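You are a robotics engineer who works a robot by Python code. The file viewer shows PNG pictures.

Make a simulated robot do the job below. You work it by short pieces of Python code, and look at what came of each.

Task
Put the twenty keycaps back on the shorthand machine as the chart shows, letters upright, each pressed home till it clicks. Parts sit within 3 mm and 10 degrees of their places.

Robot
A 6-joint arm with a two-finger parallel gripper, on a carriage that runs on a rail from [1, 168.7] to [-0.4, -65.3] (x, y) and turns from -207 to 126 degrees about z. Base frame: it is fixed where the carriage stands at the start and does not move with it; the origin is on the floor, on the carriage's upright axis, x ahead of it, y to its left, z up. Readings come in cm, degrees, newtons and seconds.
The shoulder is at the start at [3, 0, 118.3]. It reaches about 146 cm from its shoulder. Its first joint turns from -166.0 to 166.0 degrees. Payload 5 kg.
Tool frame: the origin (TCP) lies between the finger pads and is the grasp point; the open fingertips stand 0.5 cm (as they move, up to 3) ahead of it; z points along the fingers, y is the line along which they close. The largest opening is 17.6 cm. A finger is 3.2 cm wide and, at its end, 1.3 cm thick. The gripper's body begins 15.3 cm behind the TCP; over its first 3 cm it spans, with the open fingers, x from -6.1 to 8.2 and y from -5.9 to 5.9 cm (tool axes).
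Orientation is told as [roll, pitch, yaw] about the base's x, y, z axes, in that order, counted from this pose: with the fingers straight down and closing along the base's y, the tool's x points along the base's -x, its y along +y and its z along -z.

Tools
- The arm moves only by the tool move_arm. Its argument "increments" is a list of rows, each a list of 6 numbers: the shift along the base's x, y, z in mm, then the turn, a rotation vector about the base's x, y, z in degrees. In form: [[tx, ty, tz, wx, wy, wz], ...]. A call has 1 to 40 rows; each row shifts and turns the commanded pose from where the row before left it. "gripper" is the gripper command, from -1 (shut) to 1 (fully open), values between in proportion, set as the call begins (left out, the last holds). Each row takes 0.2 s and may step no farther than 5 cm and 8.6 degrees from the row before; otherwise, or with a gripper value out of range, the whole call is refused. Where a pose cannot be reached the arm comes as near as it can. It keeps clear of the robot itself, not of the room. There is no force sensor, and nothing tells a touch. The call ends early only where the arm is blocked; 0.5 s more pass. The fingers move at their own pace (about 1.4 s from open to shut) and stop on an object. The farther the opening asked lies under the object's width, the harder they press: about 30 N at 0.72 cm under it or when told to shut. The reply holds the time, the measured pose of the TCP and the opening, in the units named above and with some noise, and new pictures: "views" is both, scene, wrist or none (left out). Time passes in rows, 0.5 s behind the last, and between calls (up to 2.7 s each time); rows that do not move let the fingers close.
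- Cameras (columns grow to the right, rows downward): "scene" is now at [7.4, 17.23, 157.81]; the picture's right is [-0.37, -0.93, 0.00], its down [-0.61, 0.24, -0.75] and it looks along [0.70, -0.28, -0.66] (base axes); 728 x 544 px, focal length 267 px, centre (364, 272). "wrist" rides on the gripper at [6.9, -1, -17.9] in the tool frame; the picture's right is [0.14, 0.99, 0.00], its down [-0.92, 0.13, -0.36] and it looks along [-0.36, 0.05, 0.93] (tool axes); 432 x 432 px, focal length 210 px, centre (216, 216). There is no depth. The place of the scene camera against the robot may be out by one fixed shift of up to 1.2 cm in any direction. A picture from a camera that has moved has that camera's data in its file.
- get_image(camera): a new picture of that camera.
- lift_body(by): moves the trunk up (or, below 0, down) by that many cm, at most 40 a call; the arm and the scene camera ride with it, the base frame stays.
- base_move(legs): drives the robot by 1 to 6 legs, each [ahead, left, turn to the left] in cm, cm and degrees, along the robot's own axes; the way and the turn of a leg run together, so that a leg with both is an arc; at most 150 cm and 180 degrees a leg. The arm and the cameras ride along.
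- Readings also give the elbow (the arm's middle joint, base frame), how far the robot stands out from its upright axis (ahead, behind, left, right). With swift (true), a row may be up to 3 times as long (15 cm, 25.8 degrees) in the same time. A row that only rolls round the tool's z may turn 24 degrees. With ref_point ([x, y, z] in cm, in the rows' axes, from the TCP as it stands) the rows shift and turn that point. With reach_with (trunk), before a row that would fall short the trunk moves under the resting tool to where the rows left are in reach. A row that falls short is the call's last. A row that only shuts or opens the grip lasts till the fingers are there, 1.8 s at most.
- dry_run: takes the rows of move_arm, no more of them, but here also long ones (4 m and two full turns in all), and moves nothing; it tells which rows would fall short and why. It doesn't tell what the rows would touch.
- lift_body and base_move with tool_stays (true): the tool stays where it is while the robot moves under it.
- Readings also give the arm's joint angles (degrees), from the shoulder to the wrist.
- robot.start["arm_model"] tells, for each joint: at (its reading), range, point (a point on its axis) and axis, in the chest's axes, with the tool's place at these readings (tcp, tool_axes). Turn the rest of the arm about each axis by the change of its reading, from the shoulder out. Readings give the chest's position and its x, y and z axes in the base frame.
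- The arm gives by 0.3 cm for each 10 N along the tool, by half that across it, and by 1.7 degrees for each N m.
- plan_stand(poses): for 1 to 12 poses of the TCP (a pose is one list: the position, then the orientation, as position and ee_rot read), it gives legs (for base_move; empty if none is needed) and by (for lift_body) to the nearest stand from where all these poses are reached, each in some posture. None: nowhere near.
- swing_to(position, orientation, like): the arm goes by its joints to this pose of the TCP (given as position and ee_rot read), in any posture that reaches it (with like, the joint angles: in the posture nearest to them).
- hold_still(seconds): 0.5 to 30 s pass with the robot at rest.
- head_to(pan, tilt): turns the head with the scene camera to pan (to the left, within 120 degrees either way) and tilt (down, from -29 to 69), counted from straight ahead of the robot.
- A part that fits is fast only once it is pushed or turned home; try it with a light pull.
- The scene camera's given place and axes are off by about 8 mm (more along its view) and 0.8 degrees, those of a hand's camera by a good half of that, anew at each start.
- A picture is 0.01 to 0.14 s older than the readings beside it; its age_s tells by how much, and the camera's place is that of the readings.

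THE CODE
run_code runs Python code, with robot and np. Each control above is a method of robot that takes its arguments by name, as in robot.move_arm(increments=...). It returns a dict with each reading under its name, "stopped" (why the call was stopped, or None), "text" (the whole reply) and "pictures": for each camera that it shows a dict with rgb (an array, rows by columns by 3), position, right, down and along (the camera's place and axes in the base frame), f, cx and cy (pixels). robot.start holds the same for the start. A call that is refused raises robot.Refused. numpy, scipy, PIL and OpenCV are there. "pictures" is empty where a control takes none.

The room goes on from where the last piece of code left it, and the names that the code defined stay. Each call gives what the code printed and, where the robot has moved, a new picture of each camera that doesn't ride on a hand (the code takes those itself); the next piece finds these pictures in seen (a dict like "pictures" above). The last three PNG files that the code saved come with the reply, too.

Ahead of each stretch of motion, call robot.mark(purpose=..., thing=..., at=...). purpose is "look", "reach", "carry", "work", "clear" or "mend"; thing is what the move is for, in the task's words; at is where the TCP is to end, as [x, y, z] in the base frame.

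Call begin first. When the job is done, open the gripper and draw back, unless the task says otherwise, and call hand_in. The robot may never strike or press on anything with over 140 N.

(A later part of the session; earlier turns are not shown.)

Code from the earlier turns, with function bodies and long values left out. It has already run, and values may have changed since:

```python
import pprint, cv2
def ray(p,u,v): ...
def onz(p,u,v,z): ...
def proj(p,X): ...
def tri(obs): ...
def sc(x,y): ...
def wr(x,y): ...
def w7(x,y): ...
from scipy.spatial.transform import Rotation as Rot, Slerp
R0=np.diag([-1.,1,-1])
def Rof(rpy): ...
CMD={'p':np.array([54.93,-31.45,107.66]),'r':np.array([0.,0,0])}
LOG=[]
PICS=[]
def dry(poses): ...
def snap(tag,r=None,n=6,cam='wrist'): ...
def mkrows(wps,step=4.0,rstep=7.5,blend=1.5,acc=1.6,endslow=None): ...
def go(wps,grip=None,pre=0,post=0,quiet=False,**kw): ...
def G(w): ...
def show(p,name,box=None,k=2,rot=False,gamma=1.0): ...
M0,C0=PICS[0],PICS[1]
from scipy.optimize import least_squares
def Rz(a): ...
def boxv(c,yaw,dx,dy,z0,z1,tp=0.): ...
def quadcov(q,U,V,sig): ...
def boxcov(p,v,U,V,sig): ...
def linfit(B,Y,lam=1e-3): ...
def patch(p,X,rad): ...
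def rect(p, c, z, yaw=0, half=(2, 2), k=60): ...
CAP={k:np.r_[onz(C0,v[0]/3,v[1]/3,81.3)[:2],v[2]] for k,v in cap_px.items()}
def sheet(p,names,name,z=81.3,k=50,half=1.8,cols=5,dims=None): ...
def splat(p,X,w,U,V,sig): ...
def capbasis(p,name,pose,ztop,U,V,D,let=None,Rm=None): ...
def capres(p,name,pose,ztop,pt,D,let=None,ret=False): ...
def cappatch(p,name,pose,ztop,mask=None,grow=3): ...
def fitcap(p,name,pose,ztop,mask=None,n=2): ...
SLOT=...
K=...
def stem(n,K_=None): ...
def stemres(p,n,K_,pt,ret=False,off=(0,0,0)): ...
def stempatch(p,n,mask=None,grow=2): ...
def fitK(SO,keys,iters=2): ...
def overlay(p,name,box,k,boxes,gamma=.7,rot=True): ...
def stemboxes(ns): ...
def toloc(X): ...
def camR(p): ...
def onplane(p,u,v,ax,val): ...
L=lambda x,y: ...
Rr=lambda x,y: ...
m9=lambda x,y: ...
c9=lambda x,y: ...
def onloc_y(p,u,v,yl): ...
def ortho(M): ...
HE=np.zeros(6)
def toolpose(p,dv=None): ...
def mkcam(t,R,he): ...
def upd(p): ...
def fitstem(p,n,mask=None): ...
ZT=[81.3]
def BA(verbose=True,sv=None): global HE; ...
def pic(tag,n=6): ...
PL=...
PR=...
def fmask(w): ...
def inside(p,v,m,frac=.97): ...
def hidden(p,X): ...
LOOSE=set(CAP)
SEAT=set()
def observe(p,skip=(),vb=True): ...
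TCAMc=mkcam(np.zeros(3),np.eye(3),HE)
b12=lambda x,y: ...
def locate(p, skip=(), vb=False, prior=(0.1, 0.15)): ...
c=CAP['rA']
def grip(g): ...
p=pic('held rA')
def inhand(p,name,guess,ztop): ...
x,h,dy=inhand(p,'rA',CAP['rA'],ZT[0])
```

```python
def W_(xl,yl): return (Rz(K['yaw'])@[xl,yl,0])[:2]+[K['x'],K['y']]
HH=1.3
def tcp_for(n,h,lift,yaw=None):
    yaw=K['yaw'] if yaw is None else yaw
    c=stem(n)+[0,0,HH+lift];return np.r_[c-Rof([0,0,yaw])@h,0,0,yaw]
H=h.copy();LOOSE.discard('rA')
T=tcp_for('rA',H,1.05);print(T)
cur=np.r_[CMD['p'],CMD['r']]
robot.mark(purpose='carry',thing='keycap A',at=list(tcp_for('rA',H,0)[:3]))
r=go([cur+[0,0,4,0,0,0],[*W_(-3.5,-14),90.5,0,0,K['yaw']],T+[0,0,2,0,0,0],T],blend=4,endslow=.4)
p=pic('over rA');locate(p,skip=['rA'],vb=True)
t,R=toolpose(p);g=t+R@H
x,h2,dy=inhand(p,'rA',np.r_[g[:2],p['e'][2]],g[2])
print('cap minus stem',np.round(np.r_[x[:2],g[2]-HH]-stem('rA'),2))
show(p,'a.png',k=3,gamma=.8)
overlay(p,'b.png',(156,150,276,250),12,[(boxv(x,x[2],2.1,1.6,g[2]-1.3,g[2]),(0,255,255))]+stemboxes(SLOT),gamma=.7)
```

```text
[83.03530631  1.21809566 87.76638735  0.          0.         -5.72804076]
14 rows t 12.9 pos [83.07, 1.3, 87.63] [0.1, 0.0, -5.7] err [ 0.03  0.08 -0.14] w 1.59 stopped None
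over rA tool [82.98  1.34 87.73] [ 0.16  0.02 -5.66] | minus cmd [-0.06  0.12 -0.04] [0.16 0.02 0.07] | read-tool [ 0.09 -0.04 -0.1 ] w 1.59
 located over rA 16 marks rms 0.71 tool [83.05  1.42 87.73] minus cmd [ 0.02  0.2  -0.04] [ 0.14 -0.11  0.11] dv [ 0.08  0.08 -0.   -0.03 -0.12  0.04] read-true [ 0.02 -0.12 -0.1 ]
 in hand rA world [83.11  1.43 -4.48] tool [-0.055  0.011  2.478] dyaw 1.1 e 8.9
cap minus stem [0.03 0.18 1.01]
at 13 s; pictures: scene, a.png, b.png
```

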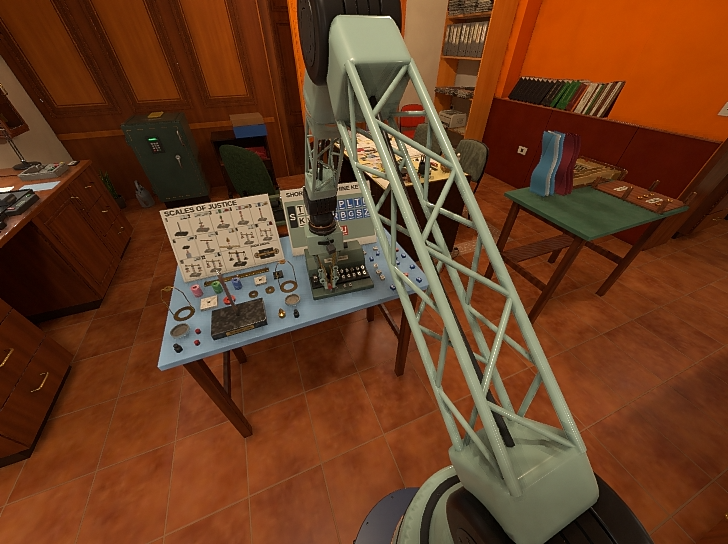

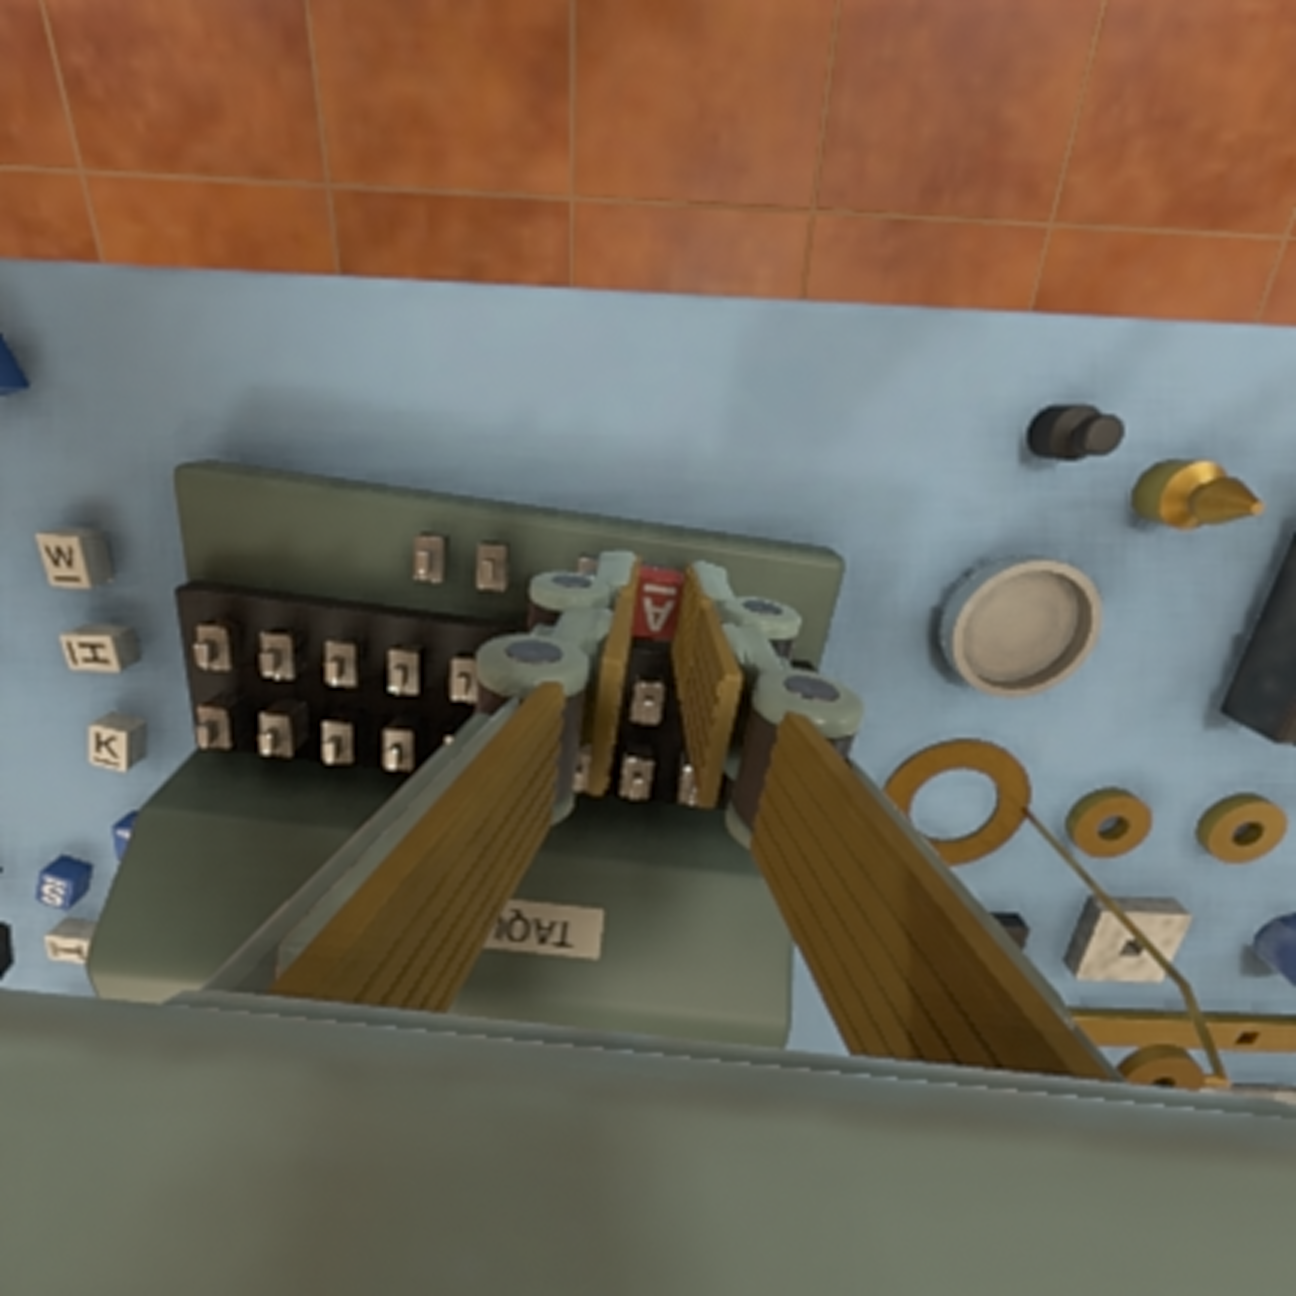

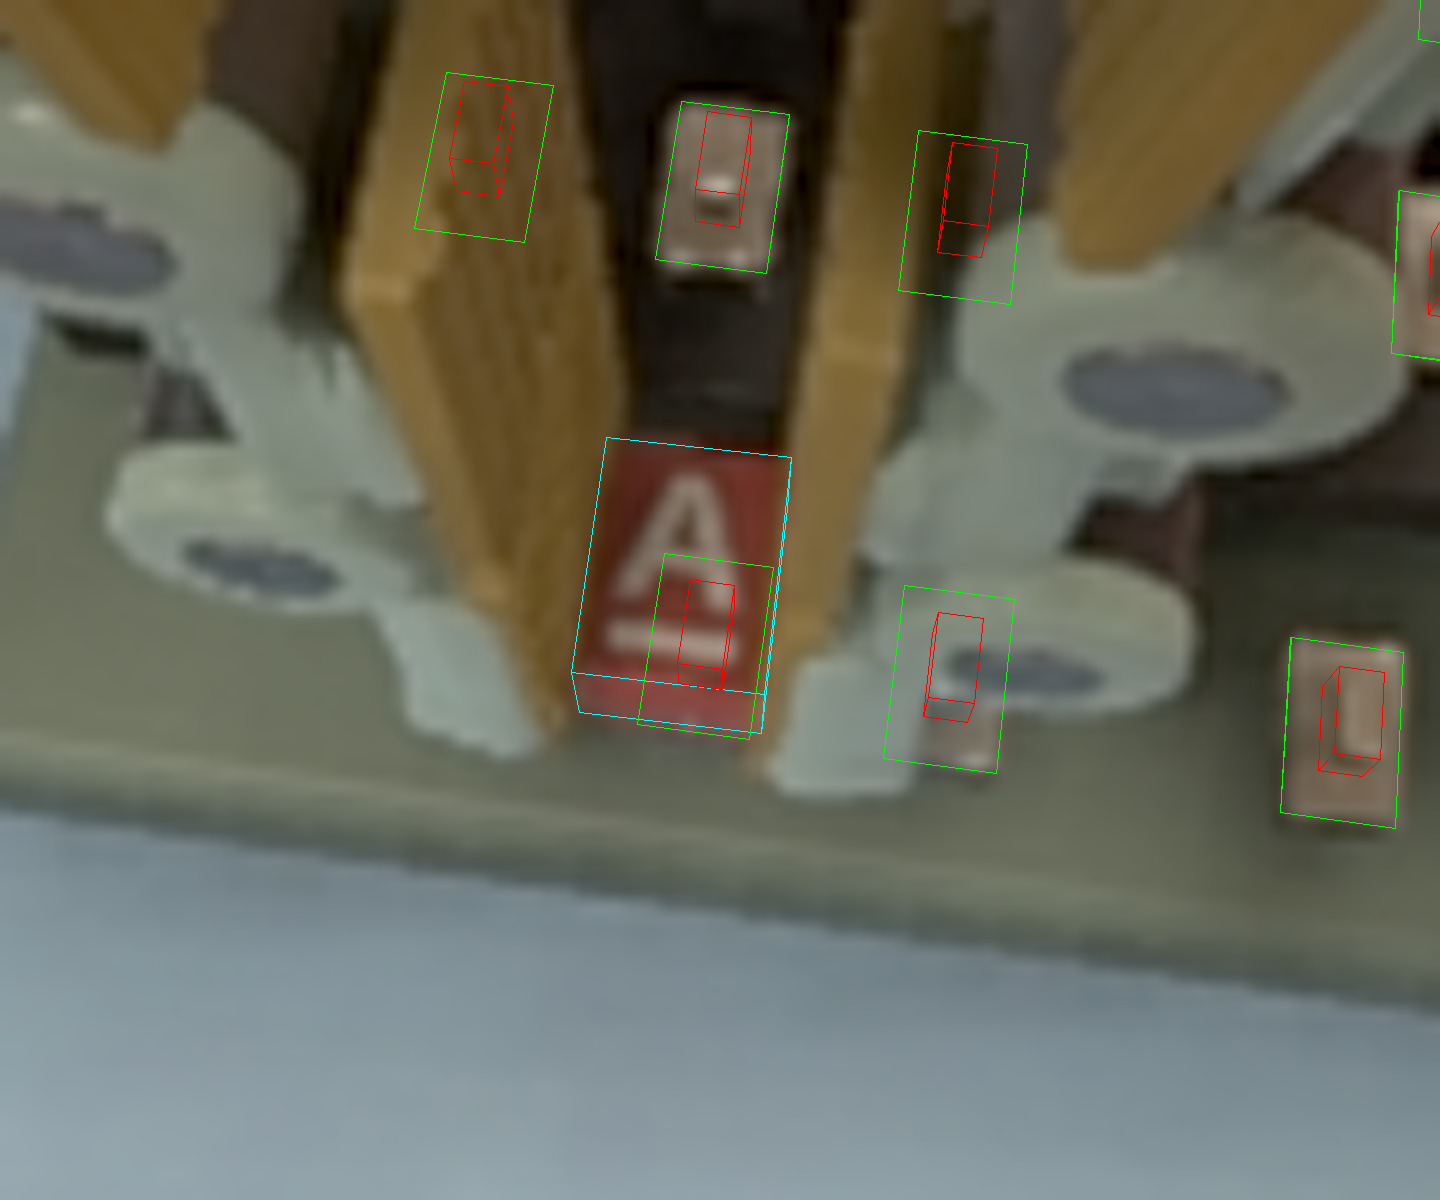

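```python
r=robot.hold_still(seconds=.5);LOG.append(r);print(r['clock'],r['position'],r['ee_rot'],r['joint angles'])
p2=pic('over rA 2');locate(p2,skip=['rA'])
_=observe(p2,['rA'])
BA()
```

```text
13.4 [83.07, 1.29, 87.67] [0.1, 0.0, -5.7] [-0.9, 48.0, 0.0, 99.9, 0.2, 32.1, 6.4]
over rA 2 tool [82.98  1.33 87.77] [ 0.15  0.04 -5.66] | minus cmd [-0.06  0.11  0.  ] [0.15 0.04 0.07] | read-tool [ 0.09 -0.04 -0.1 ] w 1.59
 located over rA 2 16 marks rms 0.69 tool [83.06  1.41 87.78] minus cmd [0.02 0.19 0.01] [ 0.14 -0.09  0.1 ] dv [ 0.08  0.08  0.01 -0.02 -0.13  0.03] read-true [ 0.01 -0.12 -0.11]
wK [-0.01 -0.   -0.05] 8; wT [ 0.02  0.01 -3.17] 14; wH [-0.01  0.01  0.56] 7; bS [ 0.    0.   -0.29] 8; wW [-0.01 -0.    0.56] 7; swP [-0.02  0.01  0.  ] 11; sbL [-0.01 -0.    0.  ] 15; sbT [ 0. -0.  0.] 12; sbD [-0.03  0.02  0.  ] 11; swW [-0.01  0.04  0.  ] 10; sbB [ 0.02 -0.01  0.  ] 12; sbG [0.03 0.   0.  ] 15; sbS [0.01 0.01 0.  ] 12; sbZ [-0.01  0.02  0.  ] 7; srE [ 0.04 -0.05  0.  ] 7; srU [ 0.02 -0.05  0.  ] 10; 
HE [-0.467 -0.226  0.25   0.118 -0.431 -0.061] ztop 81.167 {'hw': 1.556, 'tip': 0.445} cost 20.9
{'x': 86.632, 'y': -3.278, 'yaw': -5.657, 'pitch': 2.254, 'dx0': 2.99, 'dx2': -4.015, 'z0': 84.872, 'z1': 84.367, 'z2': 83.053, 'cA': -1.811, 'cO': -0.81, 'cE': 0.796, 'cU': 1.791}
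mach0 26 0.51 [-0.043 -0.042 -0.001 -0.066  0.018  0.013]
caps0 28 0.25 [-0.037 -0.053  0.022  0.012  0.041 -0.014]
hov rA 17 0.23 [-0.02   0.108 -0.005  0.084  0.06  -0.083]
low rA 11 0.07 [ 0.009 -0.022 -0.023 -0.021 -0.006  0.034]
held rA 9 0.07 [ 0.004 -0.018 -0.018 -0.018 -0.016  0.035]
over rA 16 0.4 [ 0.043  0.021  0.005 -0.02  -0.051  0.032]
over rA 2 16 0.42 [ 0.044  0.017  0.02  -0.007 -0.059  0.03 ]
at 13 s; pictures: scene
```

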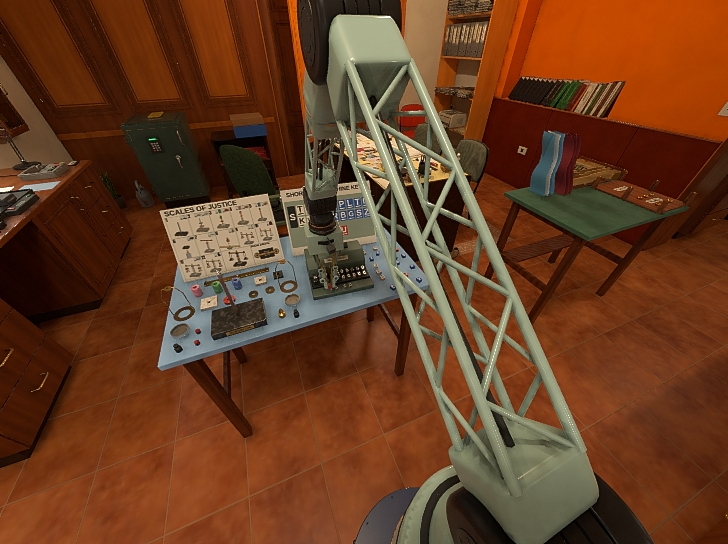

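```python
def refresh(p):
    t,R=toolpose(p);p['t']=t;p['R']=R;p['e']=Rot.from_matrix(R@R0.T).as_euler('xyz',degrees=True);return p
def getH(p,name):
    refresh(p);x,h,dy=inhand(p,name,np.r_[p['t'][:2],p['e'][2]],ZT[0]);return h
def caperr(p,name,H,refit=True):
    refresh(p);g=p['t']+p['R']@H
    if refit:
        x,h2,dy=inhand(p,name,np.r_[g[:2],p['e'][2]],g[2]);g[:2]=x[:2]
    b=g+p['R']@[0,0,HH];e=b-stem(name);print(' cap bottom minus stem',np.round(e,3),'yaw err',round(p['e'][2]-K['yaw'],2));return e
held=[q for q in PICS if q['tag']=='held rA'][0];H=getH(held,'rA')
e=caperr(p2,'rA',H)
T=np.r_[CMD['p']-e+[0,0,.72],0,0,K['yaw']]
r=go([T],step=.3,acc=.3)
p=pic('tip rA');locate(p,skip=['rA']);e=caperr(p,'rA',H)
```

```text
in hand rA world [ 94.34 -28.04  13.27] tool [-0.037  0.027  2.44 ] dyaw 0.7 e 6.6
 in hand rA world [83.07  1.36 -4.45] tool [-0.046  0.012  2.44 ] dyaw 1.2 e 9.1
 cap bottom minus stem [0.034 0.188 0.995] yaw err 0.03
3 rows t 14.3 pos [83.04, 1.16, 87.58] [0.1, 0.0, -5.7] err [0.04 0.13 0.09] w 1.59 stopped None
tip rA tool [82.97  1.14 87.44] [ 0.04 -0.   -5.6 ] | minus cmd [-0.03  0.11 -0.05] [ 0.04 -0.    0.06] | read-tool [0.07 0.02 0.14] w 1.59
 located tip rA 16 marks rms 0.46 tool [82.96  1.16 87.54] minus cmd [-0.04  0.13  0.05] [ 0.11 -0.03  0.01] dv [-0.01  0.02  0.1   0.07 -0.03 -0.06] read-true [ 0.08 -0.    0.04]
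 in hand rA world [83.    1.17 -4.42] tool [-0.045  0.013  2.44 ] dyaw 1.2 e 8.5
 cap bottom minus stem [-0.034 -0.002  0.745] yaw err 0.01
at 14 s; pictures: scene
```

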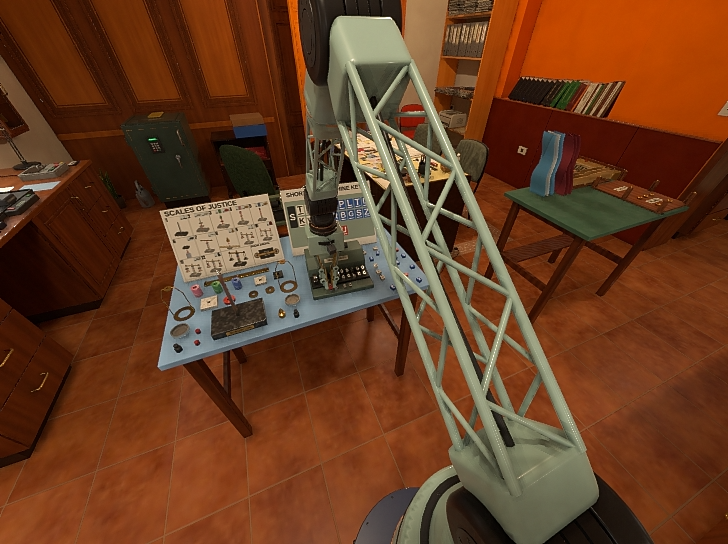

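```python
robot.mark(purpose='work',thing='keycap A',at=list(tcp_for('rA',H,0)[:3]))
T=np.r_[CMD['p']+[.02,0,-.75],0,0,K['yaw']]
r=go([T],step=.3,acc=.3)
p=pic('in rA');locate(p,skip=['rA']);e=caperr(p,'rA',H)
show(p,'b.png',(156,150,276,250),10,rot=True,gamma=.7)
```

```text
4 rows t 15.5 pos [82.99, 1.16, 86.78] [0.2, 0.0, -5.7] err [-0.03  0.13  0.04] w 1.59 stopped None
in rA tool [83.03  1.09 86.91] [ 0.23 -0.02 -5.71] | minus cmd [0.01 0.06 0.16] [ 0.23 -0.02 -0.05] | read-tool [-0.04  0.07 -0.13] w 1.59
 located in rA 16 marks rms 0.43 tool [82.99  1.1  86.94] minus cmd [-0.03  0.07  0.2 ] [ 0.26 -0.07 -0.01] dv [-0.04  0.01  0.04  0.03 -0.05  0.04] read-true [ 0.    0.06 -0.16]
 in hand rA world [83.04  1.12 -4.35] tool [-0.046  0.013  2.44 ] dyaw 1.3 e 8.7
 cap bottom minus stem [ 0.001 -0.054  0.152] yaw err -0.01
at 16 s; pictures: scene, b.png
```

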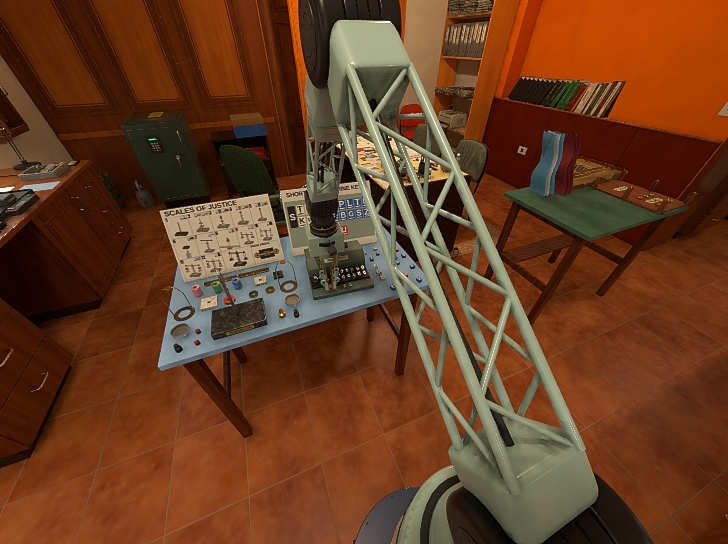

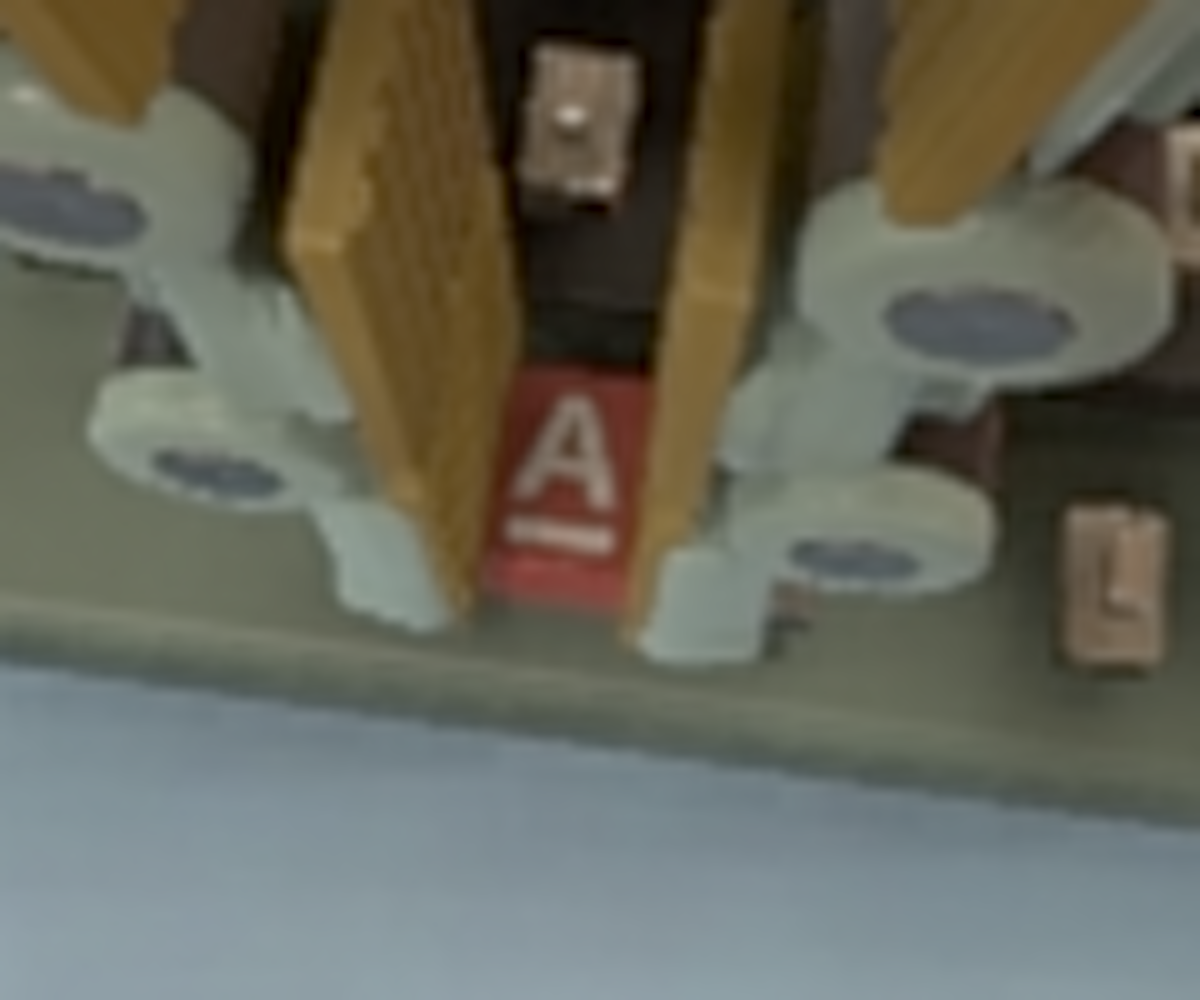

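```python
def dz(d,**k):
    return go([np.r_[CMD['p']+[0,0,d],CMD['r']]],**dict(dict(step=.3,acc=.3),**k))
r=dz(-.3)
p=pic('press rA 1');locate(p,skip=['rA']);e=caperr(p,'rA',H)
```

```text
2 rows t 16.1 pos [83.0, 1.17, 86.75] [0.1, 0.0, -5.7] err [-0.02  0.14  0.31] w 1.59 stopped None
press rA 1 tool [83.04  1.09 86.88] [ 0.13  0.02 -5.68] | minus cmd [0.01 0.06 0.44] [ 0.13  0.02 -0.02] | read-tool [-0.04  0.08 -0.13] w 1.59
 located press rA 1 16 marks rms 0.49 tool [82.99  1.12 86.93] minus cmd [-0.03  0.08  0.48] [ 0.16 -0.03  0.02] dv [-0.04  0.02  0.05  0.02 -0.05  0.04] read-true [ 0.01  0.05 -0.18]
 in hand rA world [83.04  1.13 -4.27] tool [-0.046  0.011  2.44 ] dyaw 1.4 e 9.0
 cap bottom minus stem [ 0.003 -0.046  0.133] yaw err 0.02
at 16 s; pictures: scene
```

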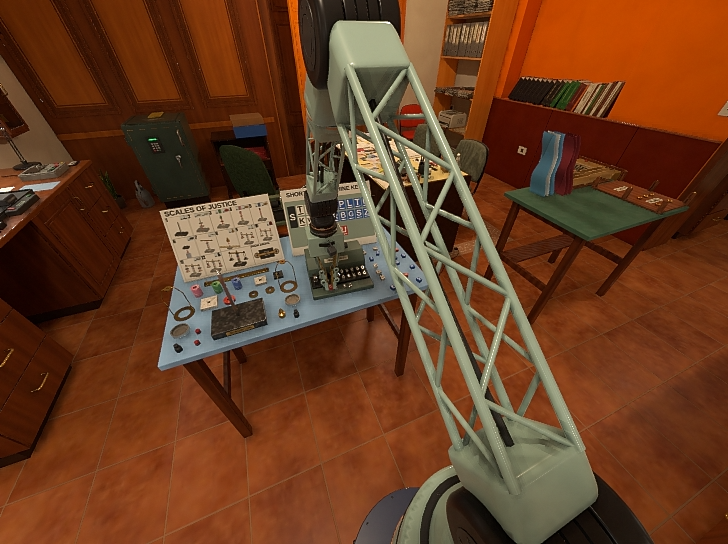

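```python
r=dz(-.35)
p=pic('press rA 2');locate(p,skip=['rA']);e=caperr(p,'rA',H)
```

```text
3 rows t 16.8 pos [82.96, 1.13, 86.69] [0.3, -0.1, -5.9] err [-0.06  0.1   0.6 ] w 1.59 stopped None
press rA 2 tool [82.92  1.14 86.79] [ 0.44 -0.16 -5.71] | minus cmd [-0.1   0.11  0.7 ] [ 0.44 -0.16 -0.05] | read-tool [ 0.04 -0.01 -0.1 ] w 1.59
 located press rA 2 15 marks rms 0.47 tool [82.97  1.14 86.84] minus cmd [-0.05  0.11  0.74] [ 0.33 -0.22 -0.03] dv [ 0.05  0.    0.05 -0.11 -0.05  0.03] read-true [-0.01 -0.01 -0.15]
 in hand rA world [83.03  1.17 -4.27] tool [-0.048  0.014  2.44 ] dyaw 1.4 e 8.9
 cap bottom minus stem [-0.005 -0.006  0.044] yaw err -0.03
at 17 s; pictures: scene
```

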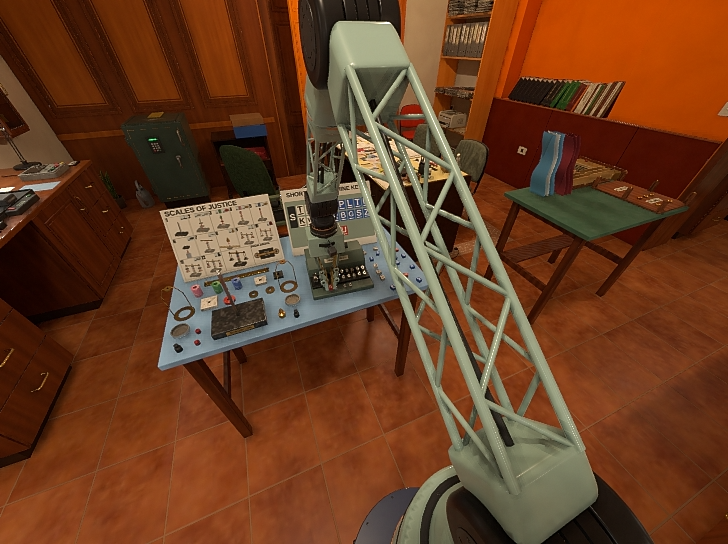

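```python
r=dz(.94,step=.5)
p=pic('pull rA');locate(p,skip=['rA']);e=caperr(p,'rA',H)
```

```text
4 rows t 17.7 pos [82.96, 1.13, 86.69] [0.3, 0.0, -5.8] err [-0.06  0.1  -0.34] w 1.59 stopped None
pull rA tool [82.92  1.14 86.79] [ 0.42 -0.07 -5.7 ] | minus cmd [-0.1   0.11 -0.25] [ 0.42 -0.07 -0.04] | read-tool [ 0.04 -0.01 -0.1 ] w 1.59
 located pull rA 15 marks rms 0.44 tool [82.98  1.14 86.84] minus cmd [-0.05  0.11 -0.19] [ 0.35 -0.08 -0.03] dv [ 0.05  0.    0.05 -0.07 -0.01  0.01] read-true [-0.02 -0.01 -0.15]
 in hand rA world [83.03  1.17 -4.31] tool [-0.049  0.016  2.44 ] dyaw 1.4 e 9.1
 cap bottom minus stem [-0.006 -0.003  0.044] yaw err -0.03
at 18 s; pictures: scene
```

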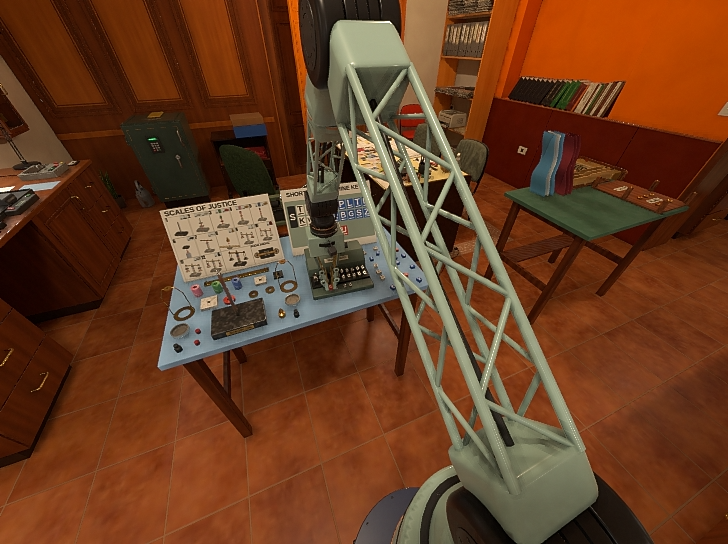

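```python
robot.mark(purpose='clear',thing='keycap A',at=[83,1,90])
r=grip(G(2.8));SEAT.add('rA')
p=pic('rel rA');locate(p,skip=['rA'])
x,e=fitcap(p,'rA',np.r_[stem('rA')[:2],K['yaw']],stem('rA')[2]+HH+.04,fmask(2.8));print('seated A minus stem',np.round(x-np.r_[stem('rA')[:2],K['yaw']],2),e)
TCAMc=mkcam(np.zeros(3),np.eye(3),HE)
def shifted(dy,dz_): return dict(TCAMc,position=TCAMc['position']-[0,dy,dz_])
# hub centres of first knuckle relative to the pad's tip
hubL=[(shifted(-8.79,.45),197/3,561/3),(shifted(-1.595,3.0),541/3,577/3),(shifted(-.795,3.0),190.6,194)]
hubR=[(shifted(8.79,.45),1108/3,684/3),(shifted(1.595,3.0),793/3,611/3),(shifted(.795,3.0),266-143/12,250-567/12)]
print(tri(hubL),tri(hubR))
X=tri(hubL)[0];print('rim',onplane(shifted(-.795,3.0),176.7,197.5,2,X[2]),onplane(shifted(-8.79,.45),143/3,570/3,2,X[2]))
X=tri(hubR)[0];print('rim',onplane(shifted(.795,3.0),266-(108-120)/12,250-510/12,2,X[2]))
print('hub2',onplane(TCAMc,266-1057/12,250-388/12,0,X[0]),onplane(TCAMc,492/3,646/3,0,X[0]),onplane(TCAMc,850/3,690/3,0,X[0]))
print('tip outer',onplane(TCAMc,266-790/12,250-790/12,2,3.0),onplane(TCAMc,266-290/12,250-715/12,2,3.0))
show(p,'a.png',(136,150,296,290),9,rot=True,gamma=.8)
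show(PICS[1],'b.png',(225,240,305,320),14,rot=True,gamma=.6)
```

```text
grip t 18.5 w 2.83 [82.98, 1.01, 86.98] None
rel rA tool [82.94  1.04 86.93] [-0.13  0.02 -5.71] | minus cmd [-0.08  0.01 -0.11] [-0.13  0.02 -0.05] | read-tool [ 0.04 -0.03  0.05] w 2.83
 located rel rA 15 marks rms 0.45 tool [82.94  1.01 87.03] minus cmd [-0.08 -0.02 -0.  ] [-0.11  0.02 -0.05] dv [ 0.   -0.03  0.1   0.02 -0.01 -0.  ] read-true [ 0.04 -0.   -0.05]
seated A minus stem [-0.01 -0.02  0.3 ] 8.433707679788021
(array([ 1.70681443, -1.77625857, -4.56135967]), [array([-0. ,  0.6]), array([ 0.1, -0.1]), array([-0.1, -0.4])]) (array([ 1.63512679,  1.84227777, -4.37949643]), [array([-0. ,  0.2]), array([-0.3,  0.1]), array([ 0.3, -0.3])])
rim [ 1.23093666 -2.83945368 -4.56135967] [ 1.37518485 -2.98277025 -4.56135967]
rim [ 1.35420896  2.95607075 -4.37949643]
hub2 [ 1.63512679 -2.71582945 -6.5122127 ] [ 1.63512679 -3.53133564 -6.43584342] [ 1.63512679  3.55900455 -6.31129527]
tip outer [ 1.47221358 -2.11042652  3.        ] [1.42193834 2.1336967  3.        ]
at 19 s; pictures: scene, a.png, b.png
```

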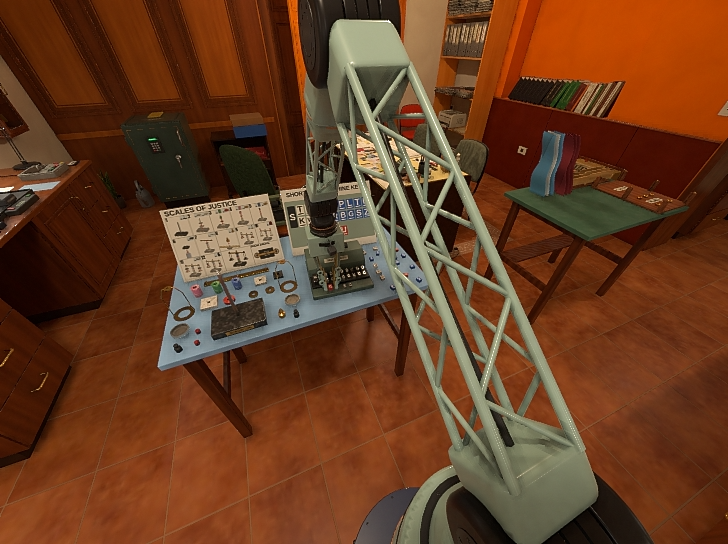

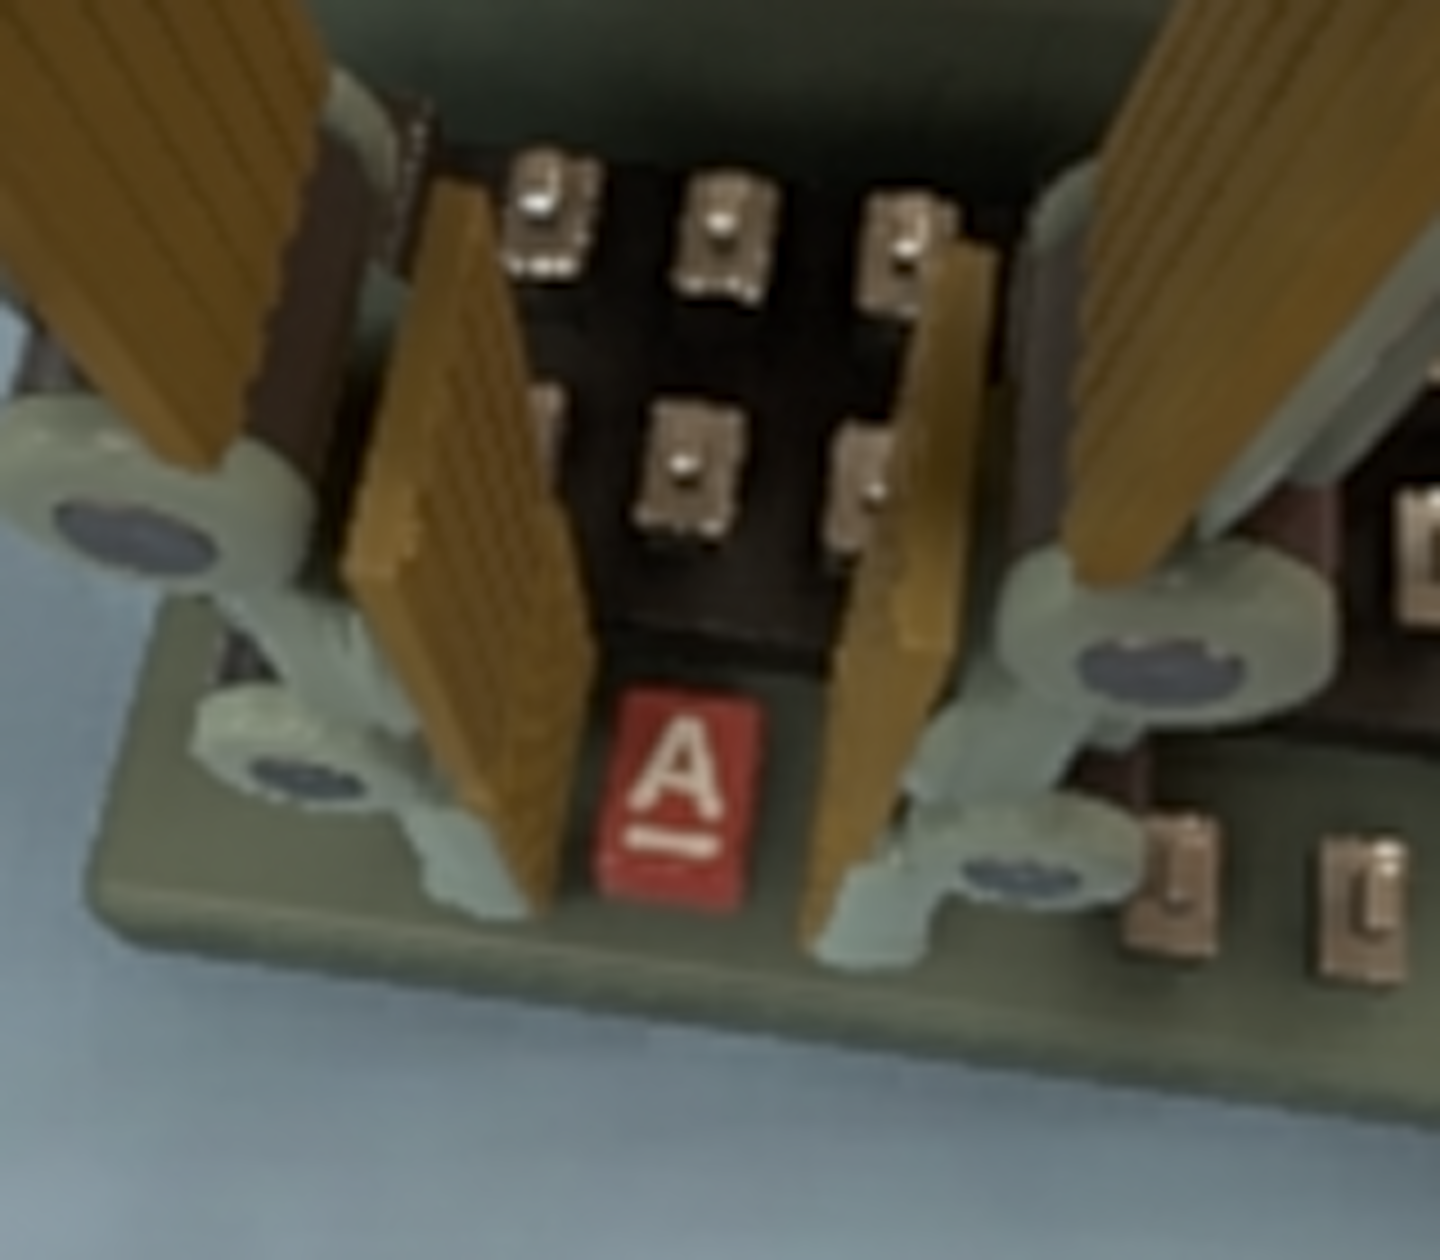

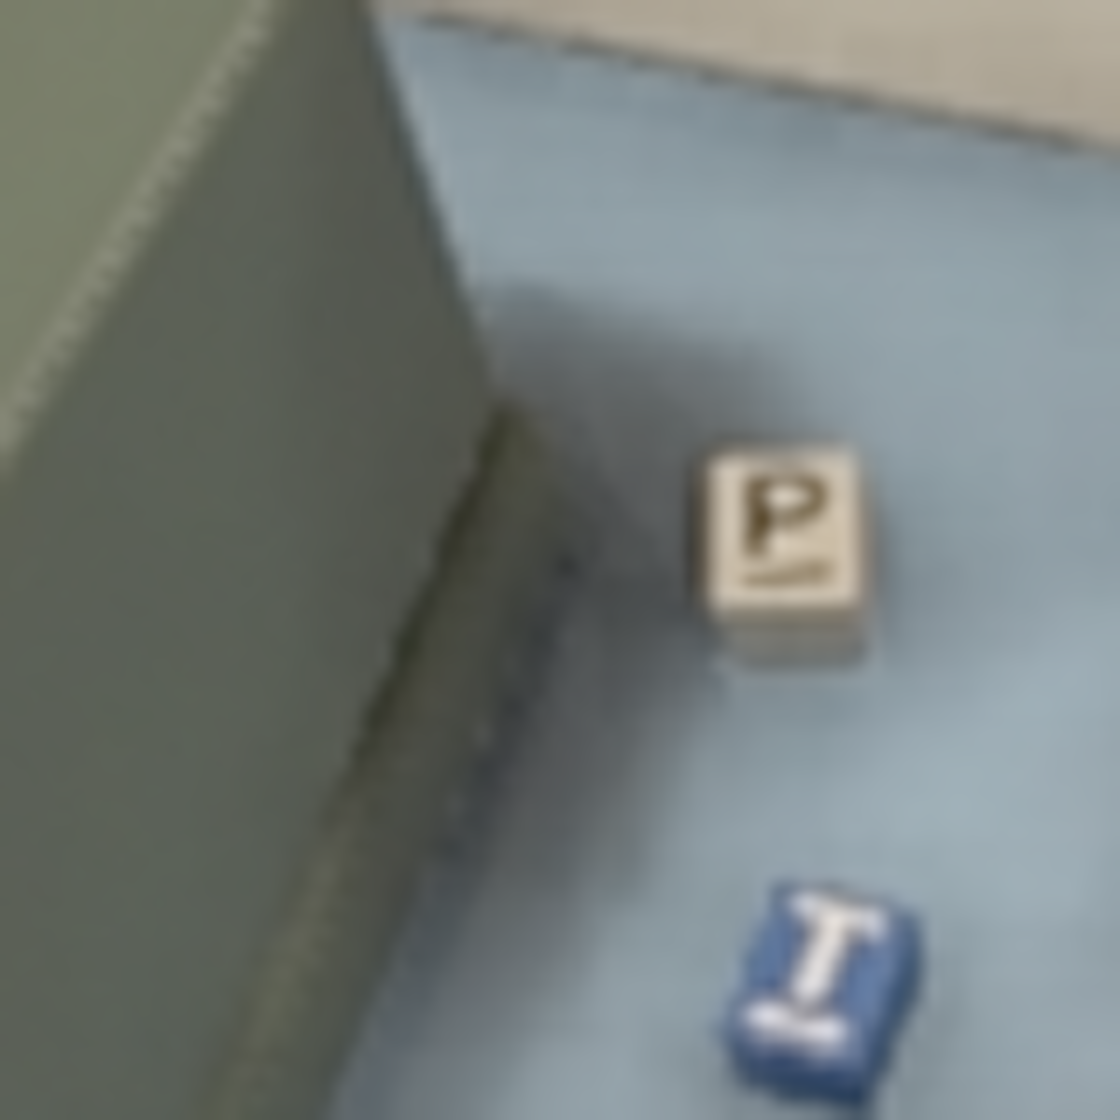

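```python
def handpts(w,held=None):
    P_=[]
    def slab(y0,y1,z,xh=1.6):
        for sg in(-1,1):
            for x in np.linspace(-xh,xh,9):
                for y in np.linspace(y0,y1,4):P_.append([x,sg*(w/2+y),z])
    for z in(3,2.3,1.5,.5):slab(0,1.33,z)
    slab(0,2.3,-.5,1.75);slab(0,2.9,-1.2,1.75);slab(0,2.9,-1.9,1.75);slab(0,2.6,-3.5,1.75);slab(0,2.7,-5.2,1.75);slab(0,3.3,-6.2,1.75);slab(0,3.5,-8,1.75);slab(0,4.2,-11,1.9)
    for z,xa,xb,yh in((-15.3,-6.1,8.2,5.9),(-18.3,-6.5,10,6.5),(-24,-7,10,7.5),(-30,-7,10,8)):
        for x in np.linspace(xa,xb,5):
            for y in np.linspace(-yh,yh,5):P_.append([x,y,z])
    if held is not None:
        for x in np.linspace(-1.05,1.05,5):
            for y in(-.8,0,.8):P_.append([held[0]+x,y,held[2]+1.3])
    return np.array(P_)
def sdbox(Q,lo,hi):
    d=np.maximum(np.array(lo)-Q,Q-np.array(hi));return np.linalg.norm(np.maximum(d,0),axis=-1)+np.minimum(d.max(-1),0)
def clearance(poses,w,held=None,skip=()):
    hp=handpts(w,held);Q=np.concatenate([hp@Rof(q[3:]).T+q[:3] for q in poses])
    Ql=(Q-[K['x'],K['y'],0])@Rz(K['yaw']);res={}
    res['base']=sdbox(Ql,(-6.4,-13.5,70),(18.8,11.3,82.4)).min();res['deck']=sdbox(Ql,(-2.1,-12.9,70),(5.3,10.6,83.6)).min()
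    res['body']=np.maximum(sdbox(Ql,(5.15,-13.2,70),(18.5,11,90)),(Ql[:,2]-87.1-(Ql[:,0]-5.2)*.7)*.82).min()
    res['roller']=sdbox(Ql,(11.5,-7.6,70),(20,5.5,96)).min()
    res['chart']=((CH0-Q)@CHN).min()
    for nm,yc in(('star',0),('S',4*K['pitch'])):res[nm]=sdbox(Ql,(-1.05,yc-.8,70),(4.05,yc+.8,K['z1']+1.34)).min()
    for n in SLOT:
        if n in skip:continue
        c=toloc(stem(n));res['@'+n]=(sdbox(Ql,(c[0]-1.05,c[1]-.8,70),(c[0]+1.05,c[1]+.8,c[2]+1.34)) if n in SEAT else sdbox(Ql,(c[0]-.4,c[1]-.2,70),(c[0]+.4,c[1]+.2,c[2]+.67))).min()
    for n in LOOSE:
        if n in skip:continue
        c=CAP[n];res[n]=sdbox((Q-[c[0],c[1],0])@Rz(c[2]),(-1.05,-.8,70),(1.05,.8,ZT[0])).min()
    return sorted([(round(float(v),2),k) for k,v in res.items()])
cb=onz(C0,557/3,905/3,ZT[0]-1.3);cb2=onz(C0,830/3,955/3,ZT[0]-1.3);print('chart foot',cb,cb2)
ex=(cb2-cb)/np.linalg.norm(cb2-cb);nh=np.array([ex[1],-ex[0],0])
# top right corner of the chart from the scene ray, on the side plane of the board
o,d=ray(*sc(693,72));o2,d2=ray(*sc(745,508));off=cb-(o2+d2*(cb[2]-o2[2])/d2[2]);o=o+off
top=o+d*((cb-o)@ex)/(d@ex);print('chart top',top,'lean',np.degrees(np.arctan2((top-cb)@nh,top[2]-cb[2])))
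up=nh*np.sin(np.radians(11))+np.array([0,0,1])*np.cos(np.radians(11));CHN=np.cross(ex,up);CHN*=np.sign(CHN[0]);CH0=cb-.3*nh
def pathposes(wps,**kw):
    rows,_=mkrows(wps,**kw);q=np.r_[CMD['p'],CMD['r']];out=[]
    for r_ in rows:
        for j in range(4): q=q+np.r_[np.array(r_[:3])/10,0,0,r_[5]]/4;out.append(q)
    return out
def capyaw(n):
    y=(CAP[n][2]+180)%360-180
    return y-360 if y>150 and n!='wK' else y
for n in sorted(LOOSE):
    c=CAP[n];print(n,round(capyaw(n)),clearance([np.array([c[0],c[1],ZT[0]+2.5+z,0,0,capyaw(n)]) for z in(0,1,2,3)],2.8,skip=[n])[:3])
```

```text
chart foot [109.63563155 -31.19880634  79.86692855] [111.22862711 -14.35271438  79.86692855]
chart top [123.4055214  -32.50091092 106.85861726] lean 27.131906672634507
bB -88 [(0.2, 'bR'), (1.16, 'bF'), (2.89, 'bL')]
bD -183 [(0.76, 'bR'), (2.24, 'bB'), (2.75, 'rE')]
bF -184 [(0.5, 'bB'), (3.0, 'wH'), (3.1, 'rU')]
bG 1 [(1.53, 'chart'), (1.85, 'wT'), (2.26, 'rO')]
bL -94 [(2.66, 'rU'), (3.06, 'bB'), (4.73, 'bZ')]
bP 16 [(0.91, 'wR'), (4.17, 'base'), (4.42, 'wW')]
bR 85 [(0.26, 'bB'), (1.54, 'rO'), (1.97, 'rE')]
bS -24 [(0.59, 'rO'), (1.01, 'wT'), (1.68, 'bT')]
bT -8 [(0.51, 'body'), (1.17, 'bS'), (2.14, 'base')]
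bZ -164 [(2.75, 'rU'), (4.38, 'wR'), (5.48, 'bL')]
rE -90 [(1.46, 'bD'), (1.83, 'bG'), (1.96, 'bR')]
rO -160 [(0.39, 'rE'), (0.72, 'bS'), (1.64, 'bG')]
rU -116 [(0.72, 'wR'), (2.28, 'bL'), (2.59, 'bZ')]
wH 89 [(0.1, 'wW'), (0.67, 'wK'), (3.27, 'body')]
wK 165 [(0.81, 'body'), (1.94, 'deck'), (1.94, 'wH')]
wP 11 [(-1.01, 'body'), (-0.06, 'base'), (2.58, 'wT')]
wR -9 [(0.86, 'bP'), (1.06, 'rU'), (3.11, 'wW')]
wT 83 [(-0.1, 'bS'), (2.09, 'rO'), (2.21, 'chart')]
wW -181 [(1.51, 'wH'), (2.02, 'deck'), (2.37, 'base')]
at 19 s; pictures: none, as the robot has not moved
```

```python
def curq(): return np.r_[CMD['p'],CMD['r']]
def route(T,w,held=None,skip=(),upa=3.5,upb=3.5,need=1.2,vb=True):
    A=curq();T=np.array(T,float);C=[]
    for ea in(0,1.5,3):
      for eb in(0,1.5,3,5):
        a=A+[0,0,upa+ea,0,0,0];b=T+[0,0,upb+eb,0,0,0]
        C.append([a,b,T])
        for vx,vy in((1.5,-17.5),(4,-19),(0,-14)):
          for vz in(0,2):
            v=W_(vx,vy);d0=np.linalg.norm(v-a[:2]);d1=np.linalg.norm(v-b[:2])
            C.append([a,np.r_[v,max(a[2],b[2])+vz,0,0,a[5]+(b[5]-a[5])*d0/(d0+d1)],b,T])
    def cost(wp):
        P_=np.array([A]+wp);d=np.diff(P_,axis=0)
        return np.linalg.norm(d[:,:3],axis=1).sum()+.3*np.abs(d[:,2]).sum()+(1.5 if len(wp)>3 else 0)
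    C.sort(key=cost)
    for wp in C:
        ps=[q for q in pathposes(wp,**RK) if np.linalg.norm((q-A)[:2])>.7 and np.linalg.norm((q-T)[:2])>.7]
        if clearance(ps[::4],w,held,skip)[0][0]<need:continue
        cl=clearance(ps,w,held,skip)
        if cl[0][0]>=need:
            if vb:print(' route',[np.round(q[[0,1,2,5]],1).tolist() for q in wp],cl[:2],'rows',len(mkrows(wp,**RK)[0]))
            return wp
    raise Exception('no route')
RK=dict(step=4.2,rstep=8.3,blend=8,acc=1.6,endslow=.35)
NAME=lambda n:{'r':'red','w':'white','b':'blue'}[n[0]]+' keycap '+n[1]
n='rE';c=CAP[n];T=[c[0],c[1],ZT[0]+4.0,0,0,capyaw(n)]
wp=route(T,2.8,upb=2.5)
robot.mark(purpose='reach',thing=NAME(n),at=[c[0],c[1],ZT[0]+2.5])
r=go(wp,**RK)
p=pic('hov '+n);locate(p,vb=True)
print('cap minus tool',np.round(CAP[n][:2]-p['t'][:2],2))
overlay(p,'b.png',(146,130,286,270),8,[(boxv(CAP[k],CAP[k][2],2.1,1.6,ZT[0]-1.3,ZT[0]),(0,255,0)) for k in LOOSE],gamma=.8)
```

```text
route [[83.0, 1.0, 90.5, -5.7], [88.7, -22.6, 92.5, -54.9], [99.1, -36.7, 87.7, -90.4], [99.1, -36.7, 85.2, -90.4]] [(1.23, 'body'), (1.64, 'star')] rows 17
17 rows t 22.2 pos [99.06, -36.94, 85.07] [-0.2, 0.2, -90.2] err [-0.02 -0.28 -0.1 ] w 2.83 stopped None
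hov rE tool [ 98.91 -36.91  85.13] [-2.400e-01  8.000e-02 -9.031e+01] | minus cmd [-0.17 -0.25 -0.04] [-0.24  0.08  0.05] | read-tool [ 0.15 -0.03 -0.06] w 2.83
bL [ 0.01 -0.   -0.19] 7; bB [ 0.    0.   -0.59] 7; bR [-0.    0.    0.14] 8; rU [-0.    0.   -0.44] 9; rE [0.01 0.   0.33] 9; wT [ 0.01  0.   -0.67] 9; wP [ 0.01 -0.01  0.29] 11; bS [-0.01  0.    0.74] 10; rO [ 0.   -0.01  0.06] 7; bG [ 0.   -0.01  0.63] 9; bF [0.   0.   0.34] 9; bT [-0.01  0.    0.06] 7; 
 located hov rE 12 marks rms 0.47 tool [ 99.05 -36.75  85.12] minus cmd [-0.02 -0.1  -0.05] [-0.24  0.13  0.07] dv [ 0.15  0.15 -0.01  0.05  0.    0.02] read-true [ 0.01 -0.19 -0.05]
cap minus tool [0.02 0.1 ]
at 22 s; pictures: scene, b.png
```

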